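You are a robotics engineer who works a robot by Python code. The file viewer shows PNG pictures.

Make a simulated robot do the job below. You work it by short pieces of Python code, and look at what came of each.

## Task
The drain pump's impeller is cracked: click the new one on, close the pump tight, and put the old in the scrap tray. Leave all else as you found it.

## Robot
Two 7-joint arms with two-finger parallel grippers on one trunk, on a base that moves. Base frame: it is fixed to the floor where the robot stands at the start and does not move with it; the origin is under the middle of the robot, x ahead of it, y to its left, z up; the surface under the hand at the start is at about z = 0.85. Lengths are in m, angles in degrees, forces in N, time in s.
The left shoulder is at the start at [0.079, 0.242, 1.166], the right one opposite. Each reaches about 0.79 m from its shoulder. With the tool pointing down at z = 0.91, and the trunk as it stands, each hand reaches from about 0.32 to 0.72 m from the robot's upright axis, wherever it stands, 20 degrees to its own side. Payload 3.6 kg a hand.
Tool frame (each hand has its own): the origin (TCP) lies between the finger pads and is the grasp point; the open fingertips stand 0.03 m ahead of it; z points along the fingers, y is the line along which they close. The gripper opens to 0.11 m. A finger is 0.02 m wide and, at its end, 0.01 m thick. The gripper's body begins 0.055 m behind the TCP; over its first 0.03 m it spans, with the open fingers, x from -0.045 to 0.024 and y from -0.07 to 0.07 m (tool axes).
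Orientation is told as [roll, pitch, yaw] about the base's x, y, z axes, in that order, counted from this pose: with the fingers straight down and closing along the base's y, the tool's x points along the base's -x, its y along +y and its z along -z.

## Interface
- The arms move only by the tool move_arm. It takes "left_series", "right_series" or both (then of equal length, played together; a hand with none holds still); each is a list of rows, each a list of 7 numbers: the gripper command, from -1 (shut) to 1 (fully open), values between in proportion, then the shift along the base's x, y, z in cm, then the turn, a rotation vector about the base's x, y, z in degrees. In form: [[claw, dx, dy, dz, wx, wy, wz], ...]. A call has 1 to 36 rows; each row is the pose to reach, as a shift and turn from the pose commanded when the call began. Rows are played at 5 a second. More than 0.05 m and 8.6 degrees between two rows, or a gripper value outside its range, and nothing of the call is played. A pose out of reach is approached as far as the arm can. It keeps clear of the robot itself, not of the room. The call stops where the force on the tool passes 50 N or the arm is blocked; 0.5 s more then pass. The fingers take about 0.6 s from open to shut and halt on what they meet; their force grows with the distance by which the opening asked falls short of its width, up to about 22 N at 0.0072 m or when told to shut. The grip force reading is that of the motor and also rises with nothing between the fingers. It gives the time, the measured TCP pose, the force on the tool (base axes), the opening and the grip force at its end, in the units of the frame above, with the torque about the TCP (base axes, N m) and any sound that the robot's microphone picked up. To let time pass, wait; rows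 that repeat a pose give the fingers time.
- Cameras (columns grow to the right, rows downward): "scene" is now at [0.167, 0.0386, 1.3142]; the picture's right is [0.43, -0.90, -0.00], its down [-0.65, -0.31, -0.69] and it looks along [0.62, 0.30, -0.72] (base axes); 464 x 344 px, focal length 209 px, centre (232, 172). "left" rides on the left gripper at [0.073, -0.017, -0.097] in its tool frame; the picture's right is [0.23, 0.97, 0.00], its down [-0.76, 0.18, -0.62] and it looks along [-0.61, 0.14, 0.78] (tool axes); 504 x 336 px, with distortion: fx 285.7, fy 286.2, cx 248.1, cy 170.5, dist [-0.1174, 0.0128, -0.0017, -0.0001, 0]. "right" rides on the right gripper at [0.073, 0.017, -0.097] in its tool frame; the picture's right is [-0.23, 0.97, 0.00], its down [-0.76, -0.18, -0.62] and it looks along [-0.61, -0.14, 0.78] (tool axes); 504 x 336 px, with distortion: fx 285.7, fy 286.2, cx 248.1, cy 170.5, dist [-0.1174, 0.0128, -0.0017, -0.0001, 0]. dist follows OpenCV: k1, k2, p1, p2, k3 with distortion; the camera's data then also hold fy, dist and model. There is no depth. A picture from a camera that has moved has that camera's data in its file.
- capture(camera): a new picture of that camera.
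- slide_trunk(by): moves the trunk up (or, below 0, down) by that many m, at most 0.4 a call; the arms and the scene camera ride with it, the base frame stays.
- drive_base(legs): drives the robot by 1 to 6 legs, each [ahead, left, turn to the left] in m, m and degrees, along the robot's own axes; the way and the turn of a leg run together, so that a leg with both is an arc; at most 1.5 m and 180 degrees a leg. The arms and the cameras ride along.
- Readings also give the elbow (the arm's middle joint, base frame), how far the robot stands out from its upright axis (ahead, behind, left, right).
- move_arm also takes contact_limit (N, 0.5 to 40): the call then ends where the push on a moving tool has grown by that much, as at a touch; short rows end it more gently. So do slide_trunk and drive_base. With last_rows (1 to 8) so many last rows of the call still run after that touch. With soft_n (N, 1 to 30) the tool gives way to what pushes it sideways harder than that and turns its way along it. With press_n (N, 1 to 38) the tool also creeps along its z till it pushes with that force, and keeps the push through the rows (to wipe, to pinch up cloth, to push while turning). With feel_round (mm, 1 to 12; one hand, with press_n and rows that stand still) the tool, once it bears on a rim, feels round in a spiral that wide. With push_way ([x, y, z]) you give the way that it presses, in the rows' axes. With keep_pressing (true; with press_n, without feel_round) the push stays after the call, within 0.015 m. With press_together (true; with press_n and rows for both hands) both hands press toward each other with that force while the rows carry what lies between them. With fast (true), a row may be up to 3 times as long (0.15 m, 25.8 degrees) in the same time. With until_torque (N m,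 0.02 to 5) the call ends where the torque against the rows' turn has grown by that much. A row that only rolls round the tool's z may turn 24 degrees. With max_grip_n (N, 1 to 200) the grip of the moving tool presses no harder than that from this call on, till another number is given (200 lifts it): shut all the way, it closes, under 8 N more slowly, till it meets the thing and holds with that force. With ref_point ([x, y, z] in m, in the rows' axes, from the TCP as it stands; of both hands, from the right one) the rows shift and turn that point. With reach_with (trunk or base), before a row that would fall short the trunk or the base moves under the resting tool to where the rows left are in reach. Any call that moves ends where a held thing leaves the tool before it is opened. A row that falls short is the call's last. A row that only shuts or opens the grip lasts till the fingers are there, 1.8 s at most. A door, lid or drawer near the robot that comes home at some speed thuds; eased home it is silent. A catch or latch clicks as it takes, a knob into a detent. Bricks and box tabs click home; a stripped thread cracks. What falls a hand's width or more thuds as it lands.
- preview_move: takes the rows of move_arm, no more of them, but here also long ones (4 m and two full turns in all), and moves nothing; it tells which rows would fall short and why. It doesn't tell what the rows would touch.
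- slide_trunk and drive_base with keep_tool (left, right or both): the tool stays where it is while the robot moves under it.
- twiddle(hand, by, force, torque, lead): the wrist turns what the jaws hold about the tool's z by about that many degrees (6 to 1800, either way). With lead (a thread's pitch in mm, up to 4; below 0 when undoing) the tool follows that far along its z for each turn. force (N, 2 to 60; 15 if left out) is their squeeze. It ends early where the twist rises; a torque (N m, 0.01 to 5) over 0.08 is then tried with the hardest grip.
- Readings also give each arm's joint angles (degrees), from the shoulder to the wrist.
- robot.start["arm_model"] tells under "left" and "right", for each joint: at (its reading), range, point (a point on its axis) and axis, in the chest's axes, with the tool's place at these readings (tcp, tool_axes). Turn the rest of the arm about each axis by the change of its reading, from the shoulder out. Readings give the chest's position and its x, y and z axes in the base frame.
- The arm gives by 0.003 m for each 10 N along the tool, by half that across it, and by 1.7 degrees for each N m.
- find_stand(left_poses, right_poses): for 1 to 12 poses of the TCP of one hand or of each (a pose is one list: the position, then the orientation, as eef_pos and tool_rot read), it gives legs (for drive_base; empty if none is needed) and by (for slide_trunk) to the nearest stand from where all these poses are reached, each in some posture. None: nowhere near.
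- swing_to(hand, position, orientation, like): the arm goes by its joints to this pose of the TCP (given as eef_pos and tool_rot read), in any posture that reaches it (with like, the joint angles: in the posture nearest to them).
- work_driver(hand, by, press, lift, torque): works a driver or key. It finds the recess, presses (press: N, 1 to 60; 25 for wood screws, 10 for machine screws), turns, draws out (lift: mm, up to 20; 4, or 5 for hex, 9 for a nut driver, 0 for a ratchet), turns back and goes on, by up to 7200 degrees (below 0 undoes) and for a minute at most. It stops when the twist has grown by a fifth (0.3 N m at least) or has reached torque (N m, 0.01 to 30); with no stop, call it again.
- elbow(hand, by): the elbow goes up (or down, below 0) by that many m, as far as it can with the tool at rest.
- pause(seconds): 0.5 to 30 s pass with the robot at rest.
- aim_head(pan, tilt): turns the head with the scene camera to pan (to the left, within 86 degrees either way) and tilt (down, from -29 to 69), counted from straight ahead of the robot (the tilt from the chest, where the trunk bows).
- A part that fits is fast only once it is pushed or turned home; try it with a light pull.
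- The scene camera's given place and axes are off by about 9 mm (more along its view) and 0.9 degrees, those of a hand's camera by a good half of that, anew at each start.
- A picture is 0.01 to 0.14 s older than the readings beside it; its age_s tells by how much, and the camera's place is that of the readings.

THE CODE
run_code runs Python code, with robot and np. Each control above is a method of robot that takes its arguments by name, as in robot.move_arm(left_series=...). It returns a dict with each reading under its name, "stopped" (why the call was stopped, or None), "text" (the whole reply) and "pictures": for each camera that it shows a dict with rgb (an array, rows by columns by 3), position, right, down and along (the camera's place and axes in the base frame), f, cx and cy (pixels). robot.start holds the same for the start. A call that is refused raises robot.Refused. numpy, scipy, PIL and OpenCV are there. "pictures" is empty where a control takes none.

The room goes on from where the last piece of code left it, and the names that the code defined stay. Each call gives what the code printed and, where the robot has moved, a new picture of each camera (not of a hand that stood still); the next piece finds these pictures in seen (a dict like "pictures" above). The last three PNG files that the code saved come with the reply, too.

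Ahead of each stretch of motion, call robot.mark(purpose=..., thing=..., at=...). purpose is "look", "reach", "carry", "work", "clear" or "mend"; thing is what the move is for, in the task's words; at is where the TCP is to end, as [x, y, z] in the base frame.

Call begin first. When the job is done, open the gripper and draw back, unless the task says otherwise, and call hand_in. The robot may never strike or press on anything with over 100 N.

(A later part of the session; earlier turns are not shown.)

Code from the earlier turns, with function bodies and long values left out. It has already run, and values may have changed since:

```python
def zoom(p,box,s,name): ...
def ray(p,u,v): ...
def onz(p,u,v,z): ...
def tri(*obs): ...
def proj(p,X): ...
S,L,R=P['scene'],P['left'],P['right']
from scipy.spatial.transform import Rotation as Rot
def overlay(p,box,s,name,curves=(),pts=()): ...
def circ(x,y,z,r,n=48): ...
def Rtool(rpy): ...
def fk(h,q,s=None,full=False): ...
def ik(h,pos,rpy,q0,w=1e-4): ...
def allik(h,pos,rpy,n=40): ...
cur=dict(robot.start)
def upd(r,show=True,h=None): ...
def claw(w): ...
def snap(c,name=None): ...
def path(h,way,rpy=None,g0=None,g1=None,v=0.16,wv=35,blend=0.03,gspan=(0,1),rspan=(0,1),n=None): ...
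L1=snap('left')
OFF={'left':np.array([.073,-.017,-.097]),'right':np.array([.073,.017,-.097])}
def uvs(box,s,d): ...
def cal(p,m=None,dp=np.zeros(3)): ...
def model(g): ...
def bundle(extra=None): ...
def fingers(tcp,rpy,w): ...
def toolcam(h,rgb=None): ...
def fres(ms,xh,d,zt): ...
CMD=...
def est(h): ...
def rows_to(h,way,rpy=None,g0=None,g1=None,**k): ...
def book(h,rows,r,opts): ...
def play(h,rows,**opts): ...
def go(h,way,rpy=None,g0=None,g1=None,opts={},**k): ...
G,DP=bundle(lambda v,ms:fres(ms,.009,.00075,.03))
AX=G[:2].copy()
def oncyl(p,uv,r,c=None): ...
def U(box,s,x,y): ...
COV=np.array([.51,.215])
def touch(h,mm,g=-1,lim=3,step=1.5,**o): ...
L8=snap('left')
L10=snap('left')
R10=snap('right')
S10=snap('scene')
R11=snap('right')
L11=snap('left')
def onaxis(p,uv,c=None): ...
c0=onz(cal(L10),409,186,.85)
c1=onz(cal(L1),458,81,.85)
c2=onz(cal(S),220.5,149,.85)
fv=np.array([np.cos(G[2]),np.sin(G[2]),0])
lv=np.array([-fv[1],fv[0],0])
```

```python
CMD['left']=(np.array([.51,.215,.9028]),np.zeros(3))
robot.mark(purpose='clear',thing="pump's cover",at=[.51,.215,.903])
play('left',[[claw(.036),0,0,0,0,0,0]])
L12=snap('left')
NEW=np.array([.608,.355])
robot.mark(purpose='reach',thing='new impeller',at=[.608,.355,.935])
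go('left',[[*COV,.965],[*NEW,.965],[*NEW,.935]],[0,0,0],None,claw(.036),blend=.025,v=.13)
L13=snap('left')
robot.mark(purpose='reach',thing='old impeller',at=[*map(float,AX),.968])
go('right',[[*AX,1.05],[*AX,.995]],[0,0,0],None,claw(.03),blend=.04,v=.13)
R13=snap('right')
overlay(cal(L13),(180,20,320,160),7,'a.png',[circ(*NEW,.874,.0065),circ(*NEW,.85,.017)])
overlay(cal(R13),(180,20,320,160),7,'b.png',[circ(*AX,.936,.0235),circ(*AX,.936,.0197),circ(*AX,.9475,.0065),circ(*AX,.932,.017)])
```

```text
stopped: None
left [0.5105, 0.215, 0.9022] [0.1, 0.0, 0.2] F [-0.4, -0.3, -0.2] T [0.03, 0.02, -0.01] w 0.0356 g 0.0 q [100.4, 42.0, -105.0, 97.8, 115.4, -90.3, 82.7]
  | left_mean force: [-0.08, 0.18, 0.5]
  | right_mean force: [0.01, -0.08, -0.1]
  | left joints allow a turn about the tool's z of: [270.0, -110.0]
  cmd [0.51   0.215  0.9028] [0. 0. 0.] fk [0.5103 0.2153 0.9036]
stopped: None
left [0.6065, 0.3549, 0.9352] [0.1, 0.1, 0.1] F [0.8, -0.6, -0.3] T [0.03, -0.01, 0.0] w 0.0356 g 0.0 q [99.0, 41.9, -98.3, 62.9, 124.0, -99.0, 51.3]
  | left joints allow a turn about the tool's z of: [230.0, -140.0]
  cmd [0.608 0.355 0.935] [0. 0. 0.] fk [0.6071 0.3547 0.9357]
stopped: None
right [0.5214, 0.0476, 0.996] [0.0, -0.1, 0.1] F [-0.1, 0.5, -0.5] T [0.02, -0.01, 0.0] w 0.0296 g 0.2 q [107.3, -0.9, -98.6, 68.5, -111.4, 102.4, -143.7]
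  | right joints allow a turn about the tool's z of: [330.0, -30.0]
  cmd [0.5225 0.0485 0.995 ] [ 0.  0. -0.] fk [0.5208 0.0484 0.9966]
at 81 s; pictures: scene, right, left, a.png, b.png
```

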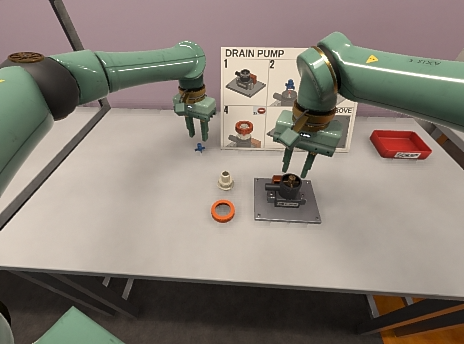

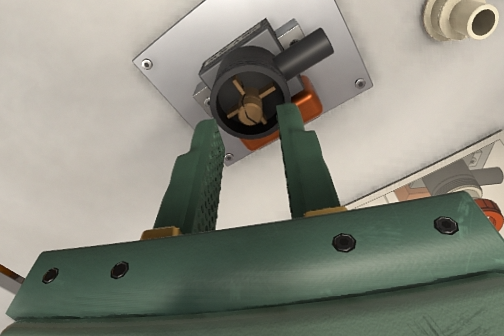

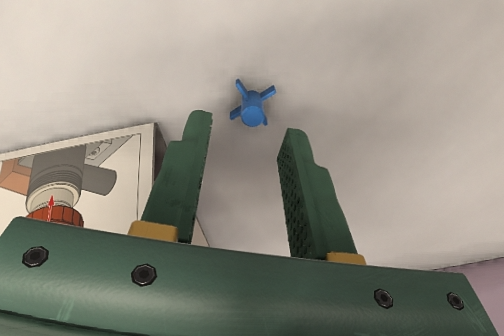

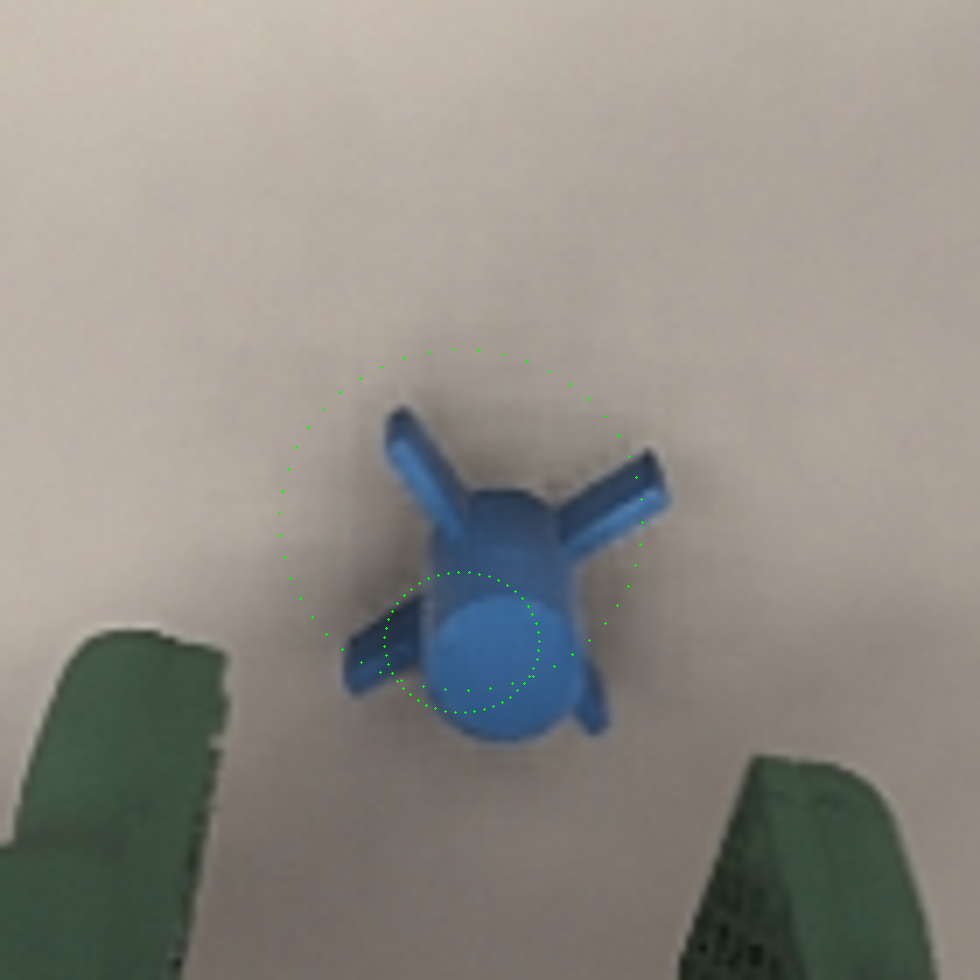

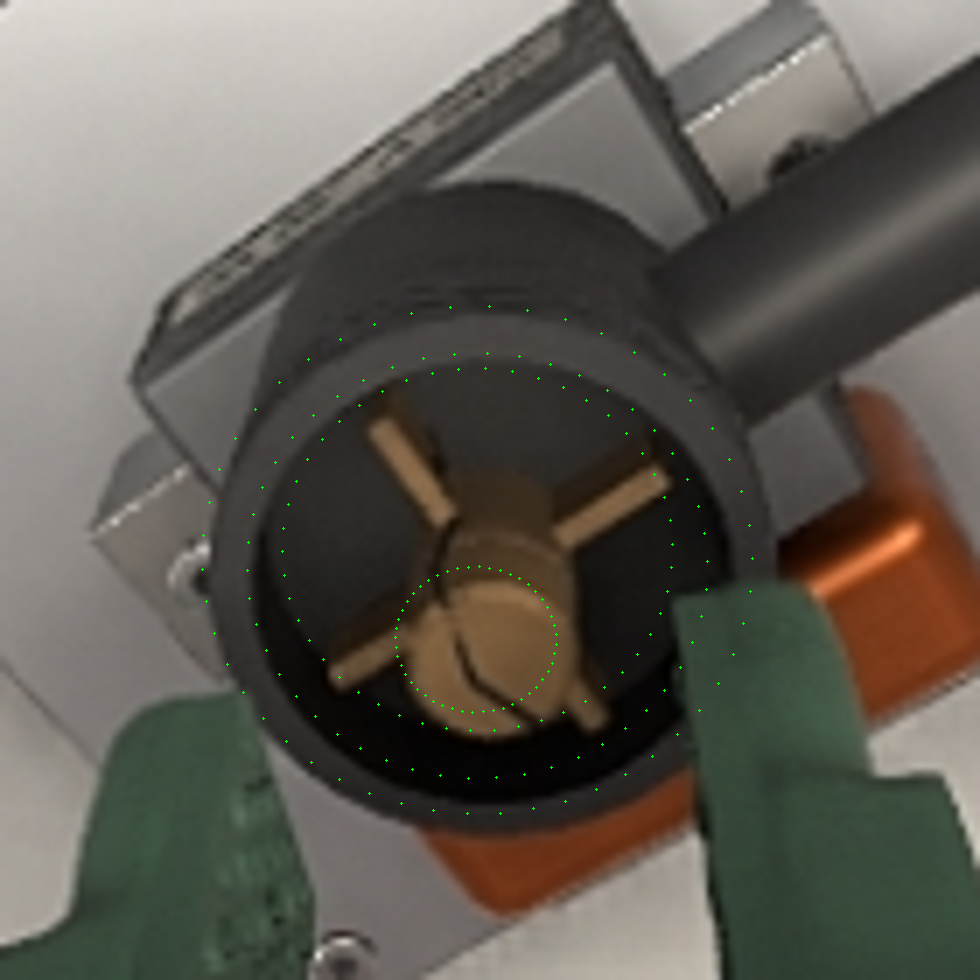

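```python
B=(180,20)
print(tri((cal(R13),*U(B,7,493,657)),(cal(R11),*U((400,100),14,562,617))))
def camtcp(p): return p['position']-Rtool(p['rpy'])@OFF[p['cam']]
for z in (.9475,.949): print(onz(cal(R13),*U(B,7,493,659),z),'dia',np.linalg.norm(onz(cal(R13),*U(B,7,408,659),z)-onz(cal(R13),*U(B,7,578,659),z)))
print('camtcp',camtcp(R13),R13['tcp'])
for z in (.936,.937):
    rim=[onz(cal(R13),*U(B,7,*q),z) for q in ((490,310),(490,838),(210,580),(778,570))];print(np.mean(rim[:2],0),np.mean(rim[2:],0),np.linalg.norm(rim[0]-rim[1]))
def ang(p,a,b,z,box=B,s=7):
    A,Bb=onz(cal(p),*U(box,s,*a),z),onz(cal(p),*U(box,s,*b),z);d=Bb-A;return np.degrees(np.arctan2(d[1],d[0])).round(1),np.linalg.norm(d).round(4),(A+Bb)/2
print('old vanes',ang(R13,(333,683),(665,475),.933),ang(R13,(378,422),(598,728),.933))
print('new vanes',ang(L13,(350,685),(665,492),.859),ang(L13,(395,445),(597,730),.859))
print(tri((cal(L13),*U(B,7,505,668)),(cal(L10),*U((435,155),16,478,512))))
for z in (.872,.874):print(onz(cal(L13),*U(B,7,505,669),z))
print('camtcp',camtcp(L13),L13['tcp'])
```

```text
(array([0.524 , 0.0496, 0.9466]), [0.0006, 0.0006])
[0.5243 0.0495 0.9475] dia 0.013835536416138054
[0.5236 0.0497 0.949 ] dia 0.013694030145516282
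camtcp [0.5224 0.0494 0.9957] [0.5214 0.0476 0.996 ]
[0.5241 0.0493 0.936 ] [0.5223 0.05   0.936 ] 0.04931336779479262
[0.5237 0.0494 0.937 ] [0.5218 0.0501 0.937 ] 0.04900157354297646
old vanes (np.float64(111.8), np.float64(0.0351), array([0.5244, 0.0495, 0.933 ])) (np.float64(21.0), np.float64(0.0347), array([0.5244, 0.0495, 0.933 ]))
new vanes (np.float64(136.6), np.float64(0.0342), array([0.6093, 0.3591, 0.859 ])) (np.float64(46.3), np.float64(0.0337), array([0.6096, 0.359 , 0.859 ]))
(array([0.6111, 0.3596, 0.87  ]), [0.0003, 0.0003])
[0.6105 0.3594 0.872 ]
[0.6095 0.3591 0.874 ]
camtcp [0.6066 0.3548 0.9343] [0.6065 0.3549 0.9352]
at 81 s; pictures: none, as the robot has not moved
```

```python
OLD=CMD['right'][0][:2]+[.0017,.0002]
go('right',[[*OLD,.9672]],None,claw(.03),claw(.024),v=.05)
robot.mark(purpose='work',thing='old impeller',at=[*map(float,OLD),1.0])
play('right',[[-1,0,0,0,0,0,0]])
R14=snap('right')
play('right',[[-1,0,0,z,0,0,0] for z in (.15,.3,.5,.7,.9,1.1)])
R15=snap('right')
zoom(R14,(170,40,330,200),6,'a.png');zoom(R15,(170,40,330,200),6,'b.png')
```

```text
stopped: None
right [0.5218, 0.0481, 0.9679] [0.0, 0.0, 0.1] F [-0.7, -0.4, 0.0] T [-0.01, 0.01, 0.01] w 0.0256 g 0.0 q [103.7, -1.1, -98.5, 67.9, -114.1, 100.9, -143.1]
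  | right joints allow a turn about the tool's z of: [330.0, -30.0]
  cmd [0.5242 0.0487 0.9672] [ 0.  0. -0.] fk [0.5229 0.0485 0.9701]
stopped: None
right [0.5222, 0.048, 0.9682] [0.0, 0.0, 0.2] F [0.3, 0.5, 2.1] T [0.02, -0.03, 0.05] w 0.0129 g 22.1 q [103.7, -1.1, -98.5, 67.8, -114.0, 100.8, -143.2]
  | left_mean force: [0.19, 0.06, -0.14]
  | right_mean force: [0.51, -0.38, 0.5]
  | right joints allow a turn about the tool's z of: [330.0, -30.0]
  cmd [0.5242 0.0487 0.9672] [ 0.  0. -0.] fk [0.5231 0.0487 0.9703]
stopped: None
right [0.5238, 0.0488, 0.9798] [0.0, 0.0, 0.1] F [-0.4, 0.4, 0.7] T [0.0, 0.02, -0.02] w 0.0126 g 21.9 q [104.9, -1.0, -98.3, 67.7, -113.4, 101.8, -143.8]
  | right joints allow a turn about the tool's z of: [330.0, -30.0]
  | heard: pop
  cmd [0.5242 0.0487 0.9782] [ 0.  0. -0.] fk [0.524  0.0475 0.9807]
at 84 s; pictures: scene, right, a.png, b.png
```

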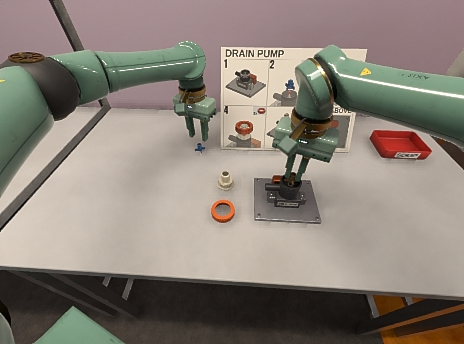

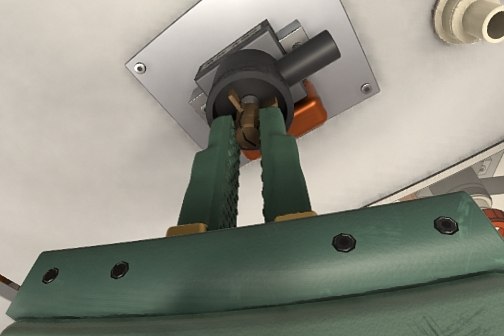

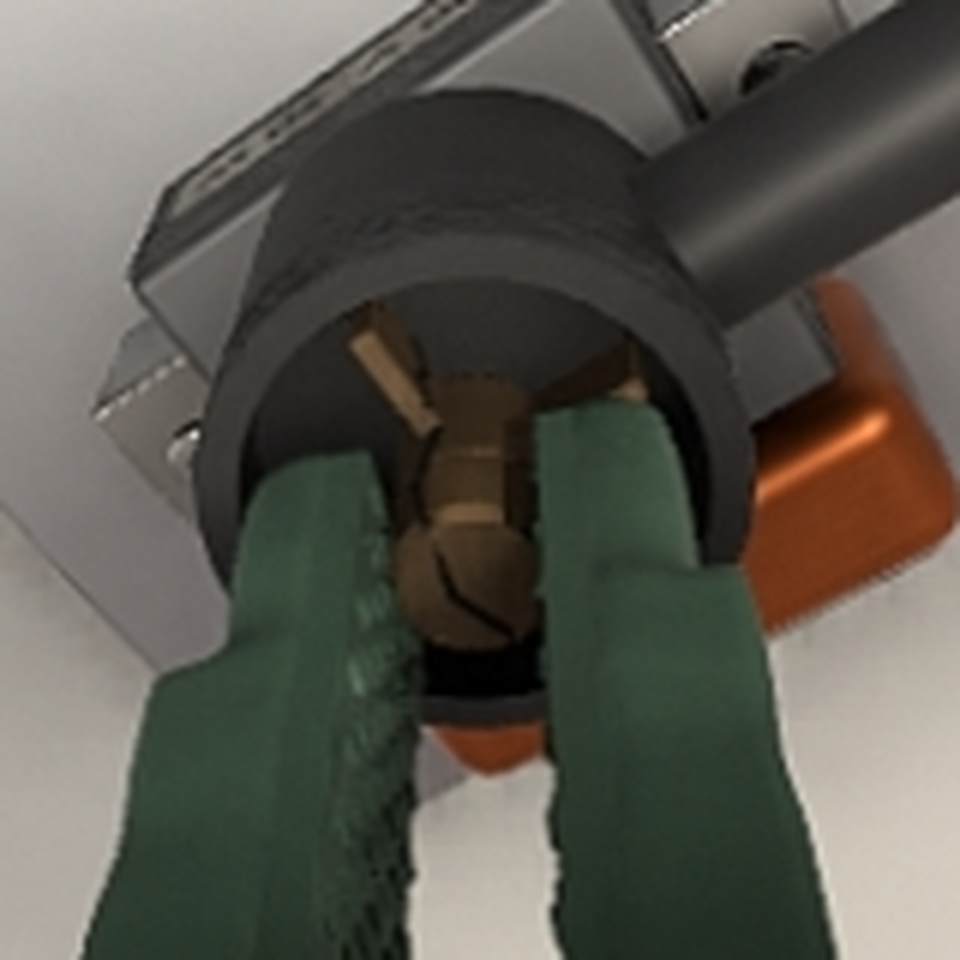

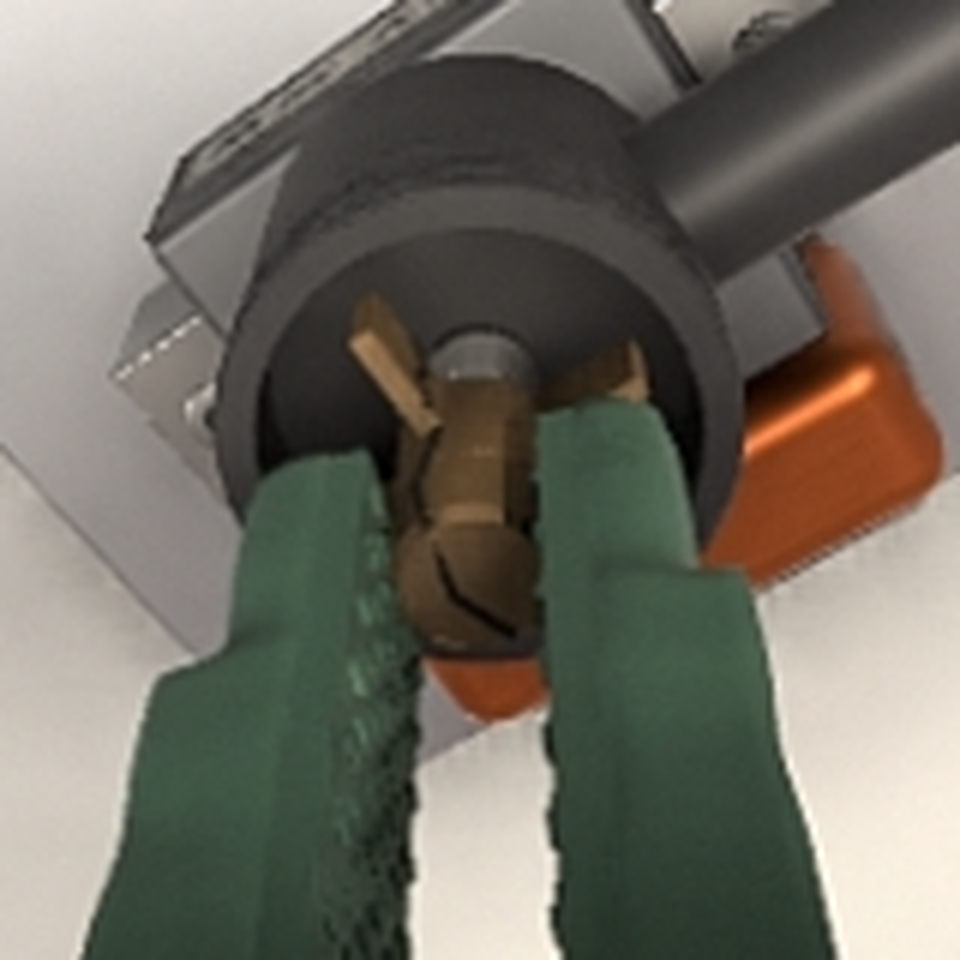

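```python
robot.mark(purpose='carry',thing='old impeller',at=[.44,-.17,1.107])
go('right',[[*OLD,1.01],[.512,.005,1.02]],[0,0,2],None,-1,blend=.012,v=.08)
R16=snap('right')
go('right',[[.4402,-.1705,1.1077]],[0,0,15.1],None,-1,v=.14)
R17=snap('right')
u,v=proj(cal(R16),[*AX,.93])[0].astype(int);B16=(u-40,v-40,u+40,v+40);print(B16)
zoom(R16,B16,12,'a.png');zoom(R17,(400,100,470,170),14,'b.png')
```

```text
stopped: None
right [0.5096, 0.0037, 1.0211] [-0.1, 0.0, 2.0] F [0.9, 0.1, 0.0] T [0.0, 0.0, 0.0] w 0.0126 g 22.2 q [110.2, 8.1, -97.4, 79.4, -111.2, 104.5, -144.6]
  | right joints allow a turn about the tool's z of: [340.0, -30.0]
  cmd [0.512 0.005 1.02 ] [0. 0. 2.] fk [0.5105 0.0039 1.0213]
stopped: None
right [0.4391, -0.1724, 1.1094] [0.1, 0.1, 15.2] F [0.7, -0.8, 0.0] T [-0.02, 0.01, -0.03] w 0.0126 g 21.7 q [124.3, 41.9, -96.4, 110.6, -106.6, 114.2, -164.7]
  | right joints allow a turn about the tool's z of: [360.0, -10.0]
  cmd [ 0.4402 -0.1705  1.1077] [ 0.   0.  15.1] fk [ 0.4382 -0.1729  1.1097]
(np.int64(272), np.int64(50), np.int64(352), np.int64(130))
at 87 s; pictures: scene, right, a.png, b.png
```

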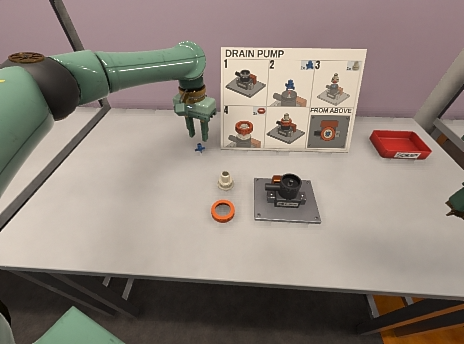

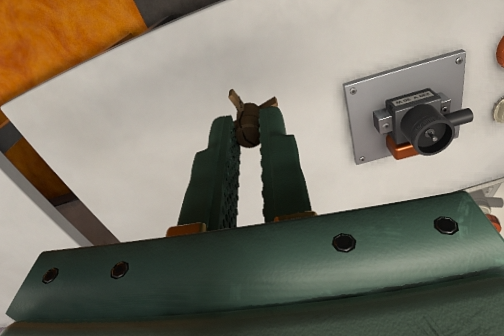

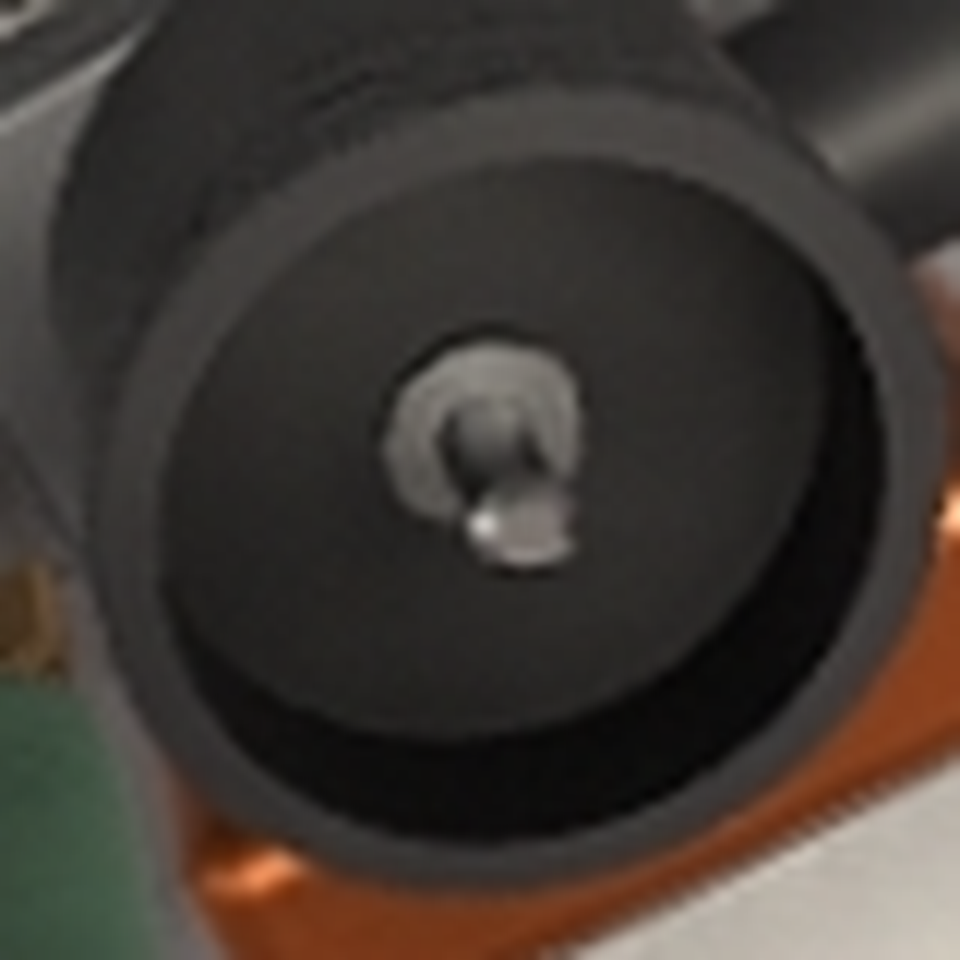

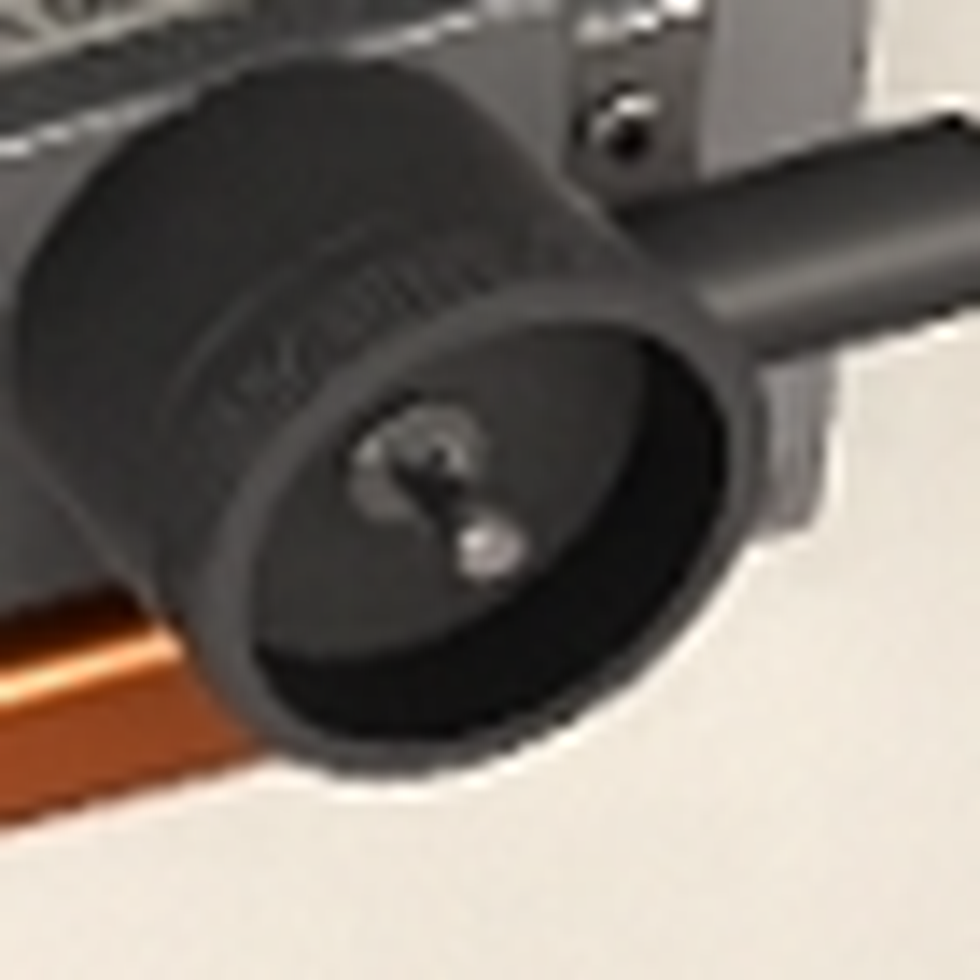

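```python
print('shaft top',onaxis(R17,U((400,100),14,490,547)),'seat',onaxis(R17,U((400,100),14,422,467)))
NEWC=np.array([.6108,.3593])
robot.mark(purpose='reach',thing='new impeller',at=[.6108,.3593,.894])
go('left',[[*NEWC,.91],[*NEWC,.8942]],None,claw(.036),claw(.024),v=.05,blend=.01)
L18=snap('left')
def tcirc(x,y,z,r): return circ(x,y,z,r)
overlay(cal(toolcam('left',L18['rgb'])),(190,60,310,180),8,'a.png',[tcirc(0,0,.0205,.0068),tcirc(0,0,.0445,.0172)])
overlay(cal(toolcam('right',R15['rgb'])),(190,60,310,180),8,'b.png',[tcirc(0,0,.0215,.0068),tcirc(0,0,.0455,.0172)])
```

```text
shaft top [0.5224 0.0486 0.9351] seat [0.5222 0.0487 0.9227]
stopped: None
left [0.6102, 0.3576, 0.8937] [0.1, 0.2, 0.3] F [-0.7, -0.3, 0.2] T [0.02, -0.01, -0.01] w 0.0253 g 0.2 q [94.0, 40.2, -97.5, 58.8, 120.4, -94.2, 47.1]
  | left joints allow a turn about the tool's z of: [220.0, -130.0]
  cmd [0.6108 0.3593 0.8942] [0. 0. 0.] fk [0.6097 0.3579 0.8959]
at 89 s; pictures: scene, left, a.png, b.png
```

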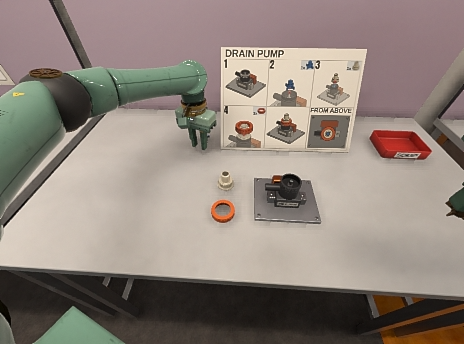

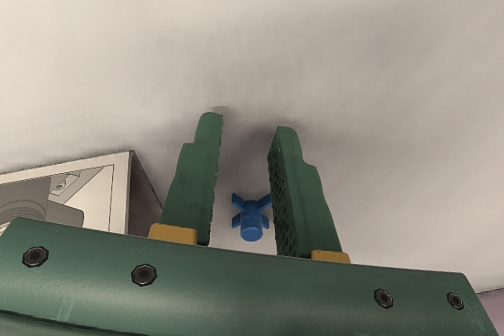

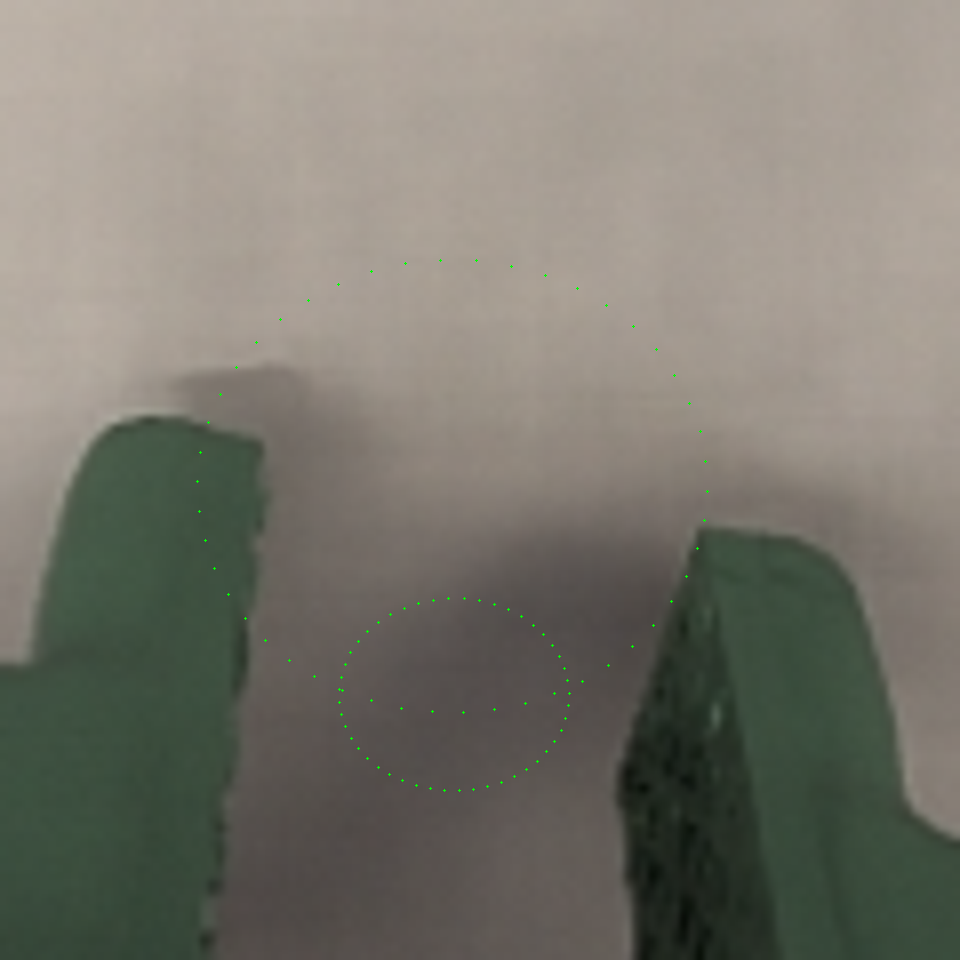

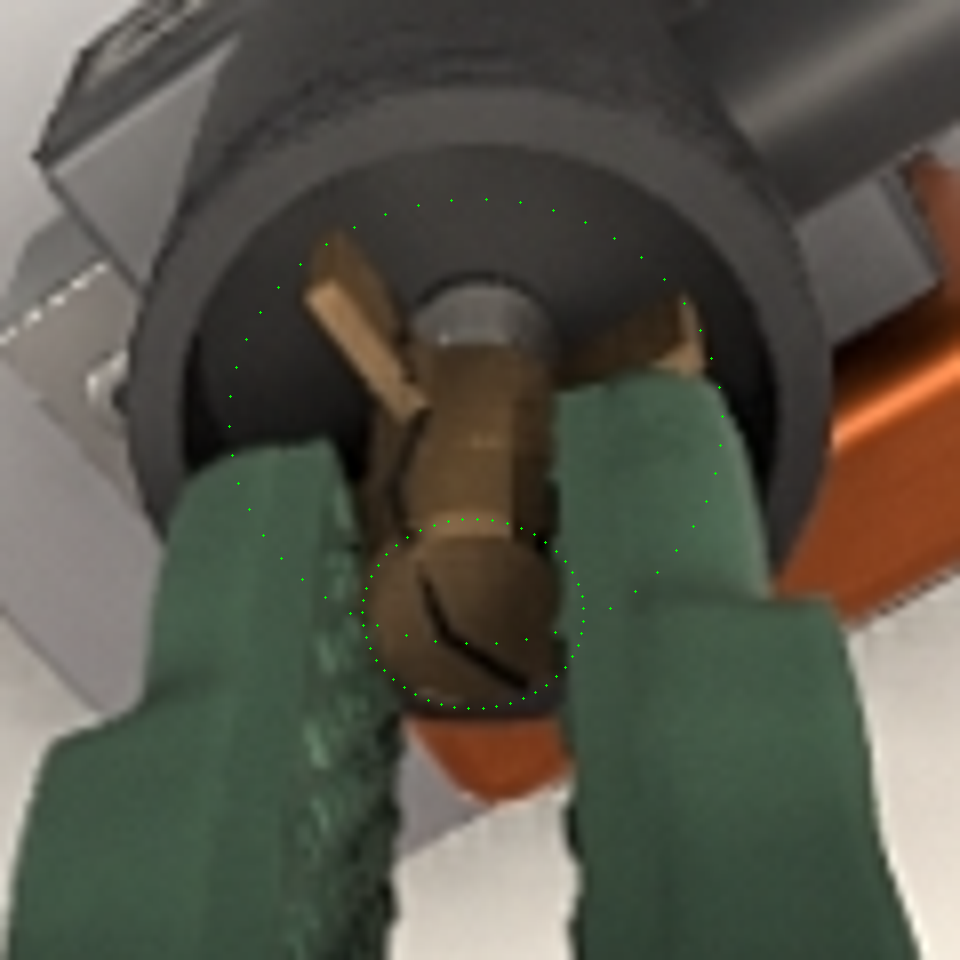

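```python
L19=snap('left');S19=snap('scene')
zoom(L18,(215,175,295,255),12,'a.png');zoom(L19,(215,175,295,255),12,'b.png');zoom(S19,(160,90,260,190),9,'c.png')
print(onz(cal(L19),251,233,.874),camtcp(L19))
print('card corner',onz(cal(L19),133.5,150,.85),onz(cal(L13),156.5,122,.85))
```

```text
[0.6702 0.3764 0.874 ] [0.6093 0.3597 0.8946]
card corner [0.6411 0.2992 0.85  ] [0.6408 0.2984 0.85  ]
at 89 s; pictures: a.png, b.png, c.png
```

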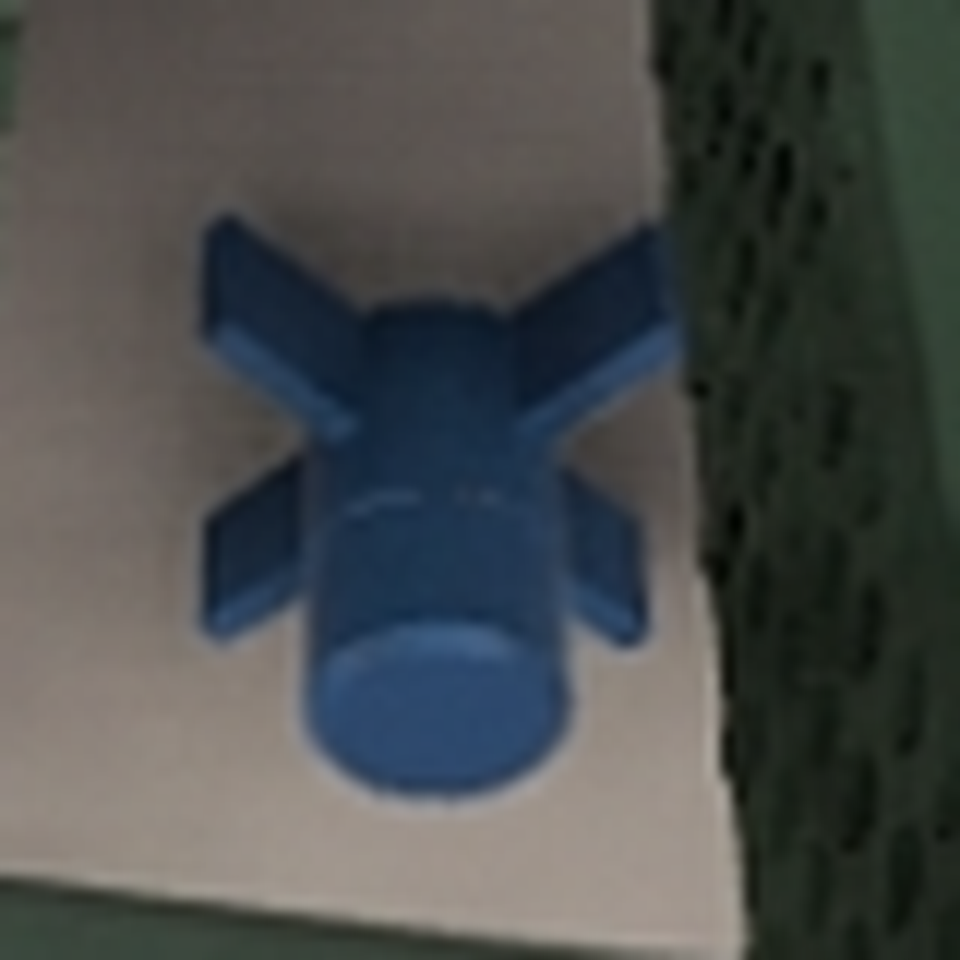

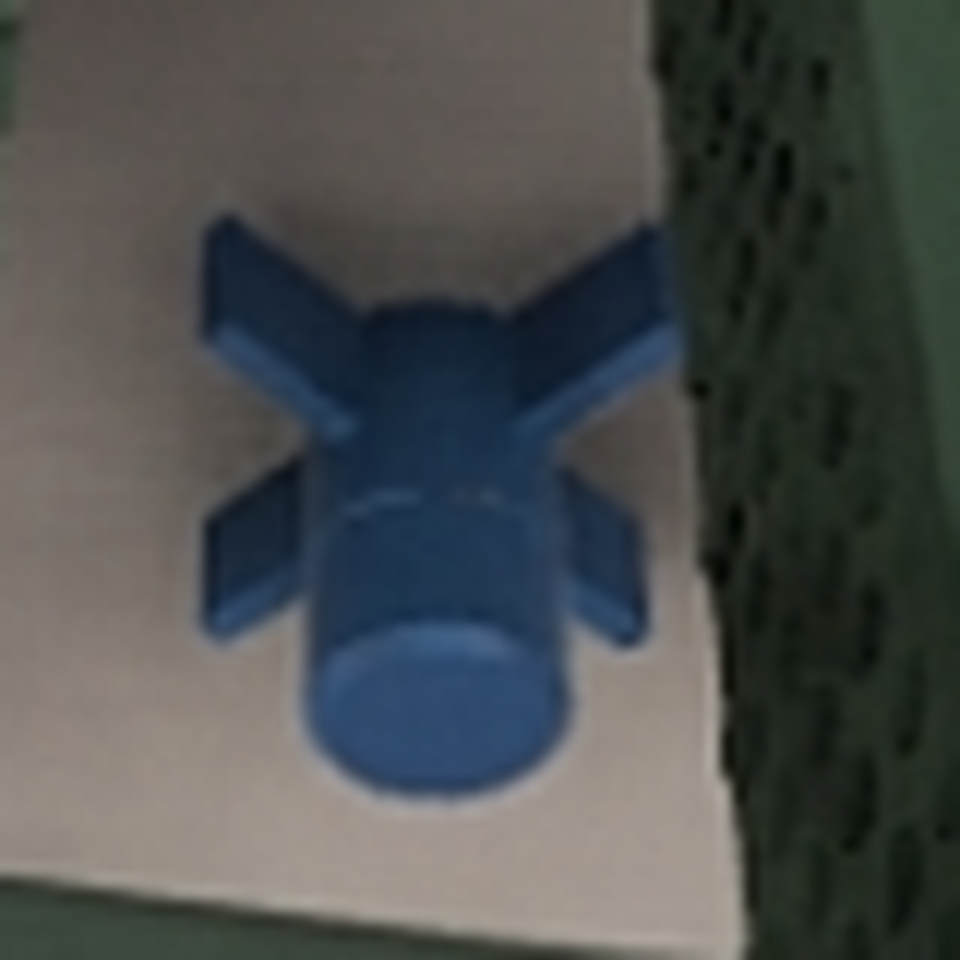

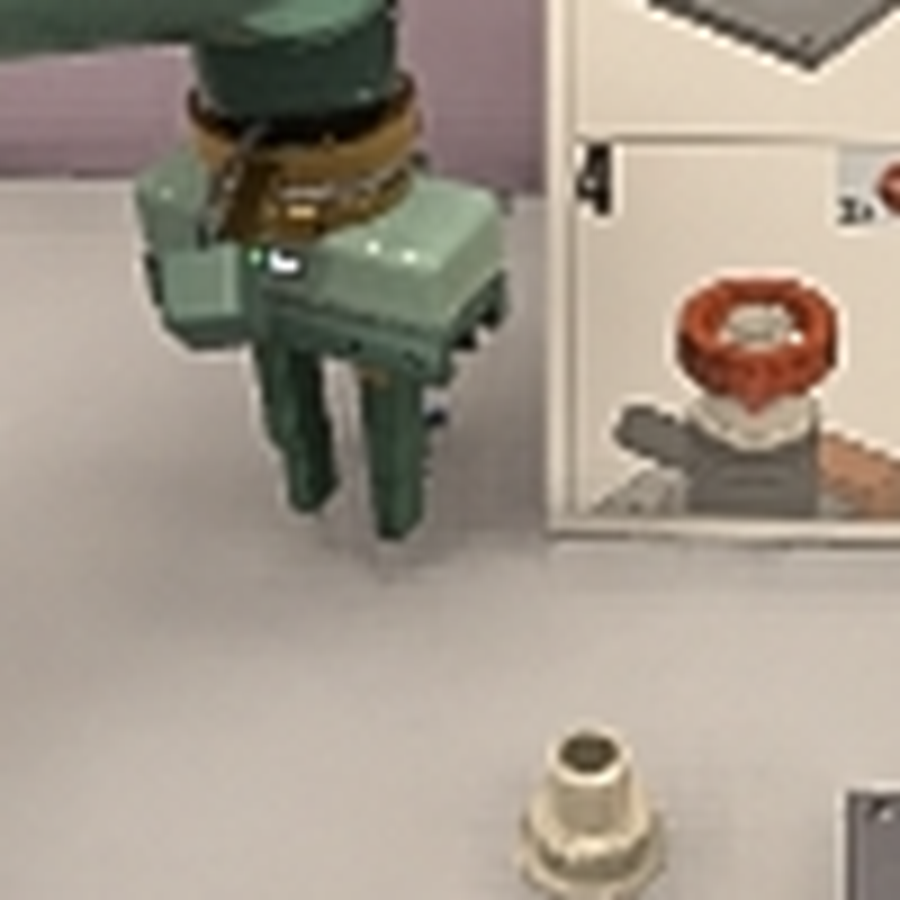

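```python
B=(215,175)
print('top',onz(cal(L19),*U(B,12,438,718),.874),'vanes',ang(L19,(215,630),(680,345),.859,B,12),ang(L19,(212,335),(632,638),.859,B,12))
NEW2=np.array([.6700,.3763])
cn=np.array([.9225,.386,0]);cl=np.array([-.386,.9225,0]);cc=np.array([.641,.2988,.85])
CARD=np.array([cc+cn*h*.58+[0,0,h]-cl*s for h in np.linspace(0,.26,53) for s in np.linspace(0,.2,41)])
def clear(tcp,Rt):
    X=(CARD-tcp)@Rt;out=[]
    for lo,hi in (([-.045,-.07,-.085],[.024,.07,-.055]),([-.05,-.072,-.135],[.045,.072,-.085]),([-.055,-.055,-.25],[.055,.055,-.135])):
        out.append(np.linalg.norm(np.maximum(0,np.maximum(np.array(lo)-X,X-np.array(hi))),axis=1).min())
    return min(out)
print('now',clear(CMD['left'][0],Rtool([0,0,0])))
for yaw in (-15,-25,-35,-50,-67):
    for pit in (0,-8,-12,-16):
        Rt=Rtool([0,pit,yaw]);tcp=np.array([*NEW2,.869])-Rt[:,2]*.026
        q,e=ik('left',tcp,[0,pit,yaw],cur['left_joint angles'])
        print(yaw,pit,tcp.round(3),'clear %.3f'%clear(tcp,Rt),q.round(0),'err %.4f'%e)
print(robot.find_stand(left_poses=[[.67,.376,.894,0,0,-60]])['text'])
print(robot.preview_move(left_series=rows_to('left',[[*NEW2,.894]],[0,0,-60],None,-.5))['text'])
```

```text
top [0.6714 0.3767 0.874 ] vanes (np.float64(144.5), np.float64(0.0337), array([0.6707, 0.3769, 0.859 ])) (np.float64(56.3), np.float64(0.0335), array([0.6708, 0.3765, 0.859 ]))
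now 0.03380615891464897
-15 0 [0.67  0.376 0.895] clear 0.000 [ 92.  18. -93.  11. 123. -97.   7.] err 0.0615
-15 -8 [0.667 0.377 0.895] clear 0.007 [ 92.  33. -92.  39. 118. -87.  16.] err 0.0000
-15 -12 [0.665 0.378 0.894] clear 0.013 [ 91.  37. -92.  47. 114. -81.  18.] err 0.0000
-15 -16 [0.663 0.378 0.894] clear 0.019 [ 91.  41. -91.  54. 111. -76.  19.] err 0.0000
-25 0 [0.67  0.376 0.895] clear 0.001 [ 92.  18. -90.  11. 120. -97.  -2.] err 0.0614
-25 -8 [0.667 0.378 0.895] clear 0.013 [ 91.  32. -91.  36. 119. -88.   5.] err 0.0001
-25 -12 [0.665 0.379 0.894] clear 0.020 [ 91.  37. -90.  45. 116. -83.   6.] err 0.0000
-25 -16 [0.664 0.379 0.894] clear 0.026 [ 90.  41. -89.  51. 114. -78.   6.] err 0.0000
-35 0 [0.67  0.376 0.895] clear 0.007 [ 91.  18. -83.  11. 114. -98. -12.] err 0.0614
-35 -8 [0.667 0.378 0.895] clear 0.019 [ 91.  31. -89.  33. 120. -90.  -7.] err 0.0001
-35 -12 [0.666 0.379 0.894] clear 0.026 [ 90.  35. -88.  41. 118. -85.  -7.] err 0.0000
-35 -16 [0.664 0.38  0.894] clear 0.032 [ 89.  39. -86.  46. 117. -80.  -7.] err 0.0000
-50 0 [0.67  0.376 0.895] clear 0.013 [ 90.  18. -78.  11. 110. -99. -27.] err 0.0613
-50 -8 [0.668 0.379 0.895] clear 0.025 [ 91.  27. -87.  25. 122. -93. -26.] err 0.0002
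-50 -12 [0.667 0.38  0.894] clear 0.032 [ 89.  32. -85.  32. 122. -89. -25.] err 0.0001
-50 -16 [0.665 0.382 0.894] clear 0.038 [ 88.  35. -83.  37. 122. -86. -26.] err 0.0001
-67 0 [0.67  0.376 0.895] clear 0.006 [ 90.  18. -77.  11. 108. -99. -44.] err 0.0612
-67 -8 [0.669 0.38  0.895] clear 0.026 [ 90.  21. -79.  11. 118. -97. -48.] err 0.0300
-67 -12 [0.668 0.381 0.894] clear 0.033 [ 90.  22. -79.  11. 122. -96. -51.] err 0.0201
-67 -16 [0.667 0.383 0.894] clear 0.039 [ 89.  23. -76.  11. 123. -96. -53.] err 0.0142
legs: [[0.15, 0.0, 0.0]]
by: 0.0
left hand would fall short: row 9, 10 (row 9: the arm is stretched; short by 0.006 m and 5.0 degrees; the last pose is in reach with the trunk moved by -0.15 m; with reach_with the robot looks for a place from which the rows are in reach)
at 89 s; pictures: scene
```

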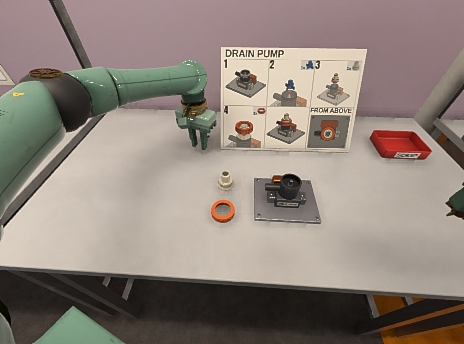

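```python
NEW2=np.array([.6708,.3766]);RPYN=[0,-10,-35]
TN=np.array([*NEW2,.869])-Rtool(RPYN)[:,2]*.026
robot.mark(purpose='mend',thing='new impeller',at=list(map(float,TN)))
go('left',[[.625,.364,.92],[TN[0],TN[1],.916]],RPYN,claw(.025),claw(.03),v=.07,blend=.02)
L20=snap('left')
overlay(cal(L20),(190,50,310,170),8,'a.png',[circ(*NEW2,.874,.0066),circ(*NEW2,.859,.017)])
print(camtcp(L20))
```

```text
stopped: None
left [0.6673, 0.3784, 0.9139] [-0.3, -10.1, -34.9] F [0.1, 0.5, 0.2] T [0.03, -0.02, 0.01] w 0.0285 g 0.1 q [91.1, 33.6, -85.1, 37.9, 117.9, -90.9, -4.8]
  | left joints allow a turn about the tool's z of: [170.0, -180.0]
  cmd [0.6671 0.3792 0.916 ] [ -0. -10. -35.] fk [0.6665 0.3778 0.9172]
[0.667  0.3779 0.9145]
at 90 s; pictures: scene, left, a.png
```

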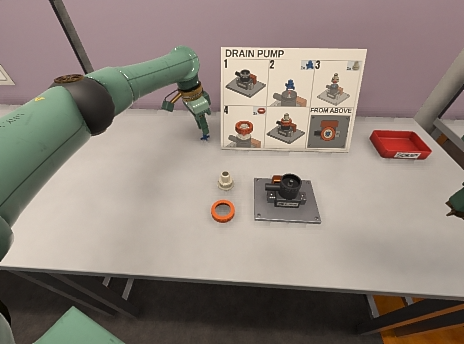

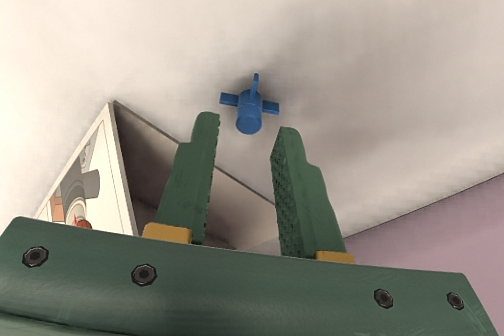

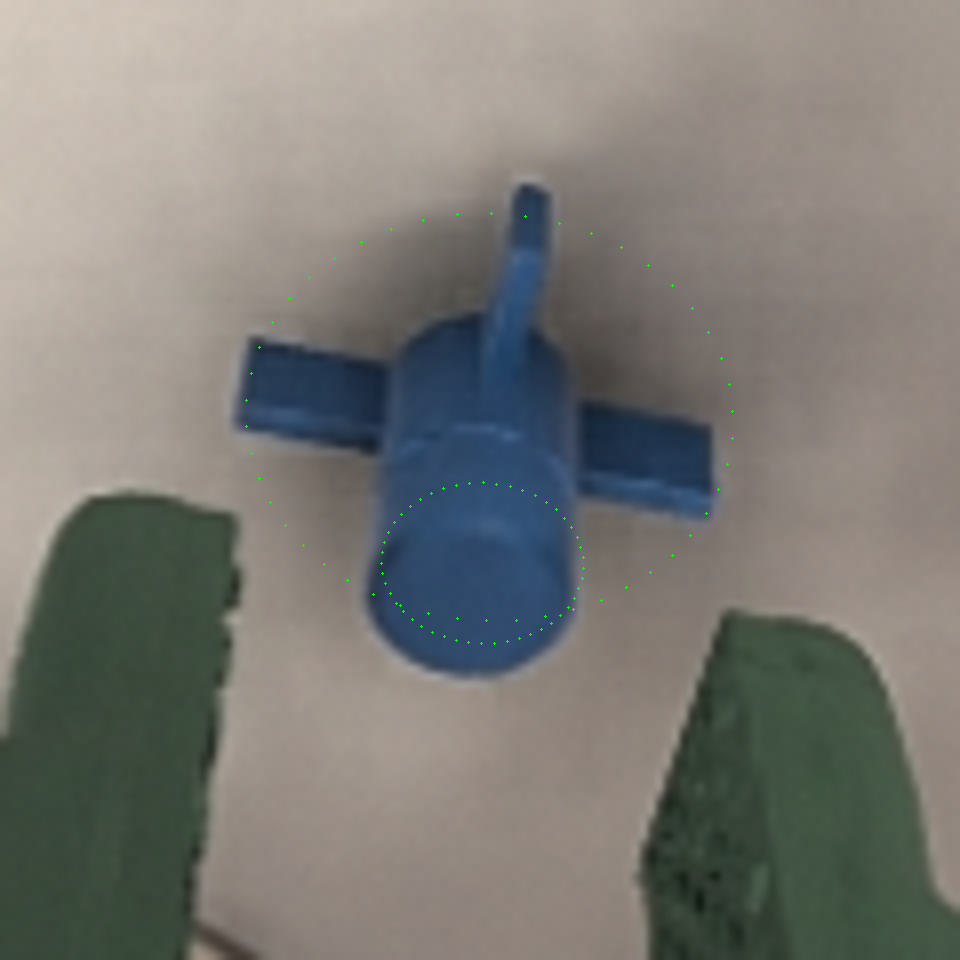

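```python
B=(190,50)
t=onz(cal(L20,dp=np.array([0,0,.001])),*U(B,8,471,596),.874);print(t)
d=t[:2]-Rtool(RPYN)[:2,2]*.026-camtcp(L20)[:2];print(d)
robot.mark(purpose='reach',thing='new impeller',at=list(map(float,TN)))
go('left',[[*(CMD['left'][0][:2]+d),.8945]],None,None,claw(.0285),v=.04)
L21=snap('left')
def cyl_t(x,y,z,tilt,spec):
    Ry=Rot.from_euler('y',tilt,degrees=True).as_matrix()
    return [circ(0,0,dz,r)@Ry.T+[x,y,z] for dz,r in spec]
print('down in tool',Rtool(RPYN).T@[0,0,-1])
overlay(cal(toolcam('left',L21['rgb'])),(190,70,310,190),8,'a.png',cyl_t(0,0,.026,10,[(-.005,.0066),(.010,.017),(.019,.017)]))
```

```text
[0.6736 0.3746 0.874 ]
[ 0.0029 -0.0007]
stopped: None
left [0.6695, 0.3779, 0.8942] [-0.1, -10.1, -34.7] F [-0.1, 0.3, 0.0] T [0.0, 0.0, 0.02] w 0.0285 g 0.1 q [89.0, 31.0, -84.5, 32.9, 116.7, -88.5, -8.1]
  | left joints allow a turn about the tool's z of: [160.0, -180.0]
  cmd [0.67   0.3785 0.8945] [ -0. -10. -35.] fk [0.6693 0.3778 0.8955]
down in tool [ 0.1736 -0.      0.9848]
at 91 s; pictures: scene, left, a.png
```

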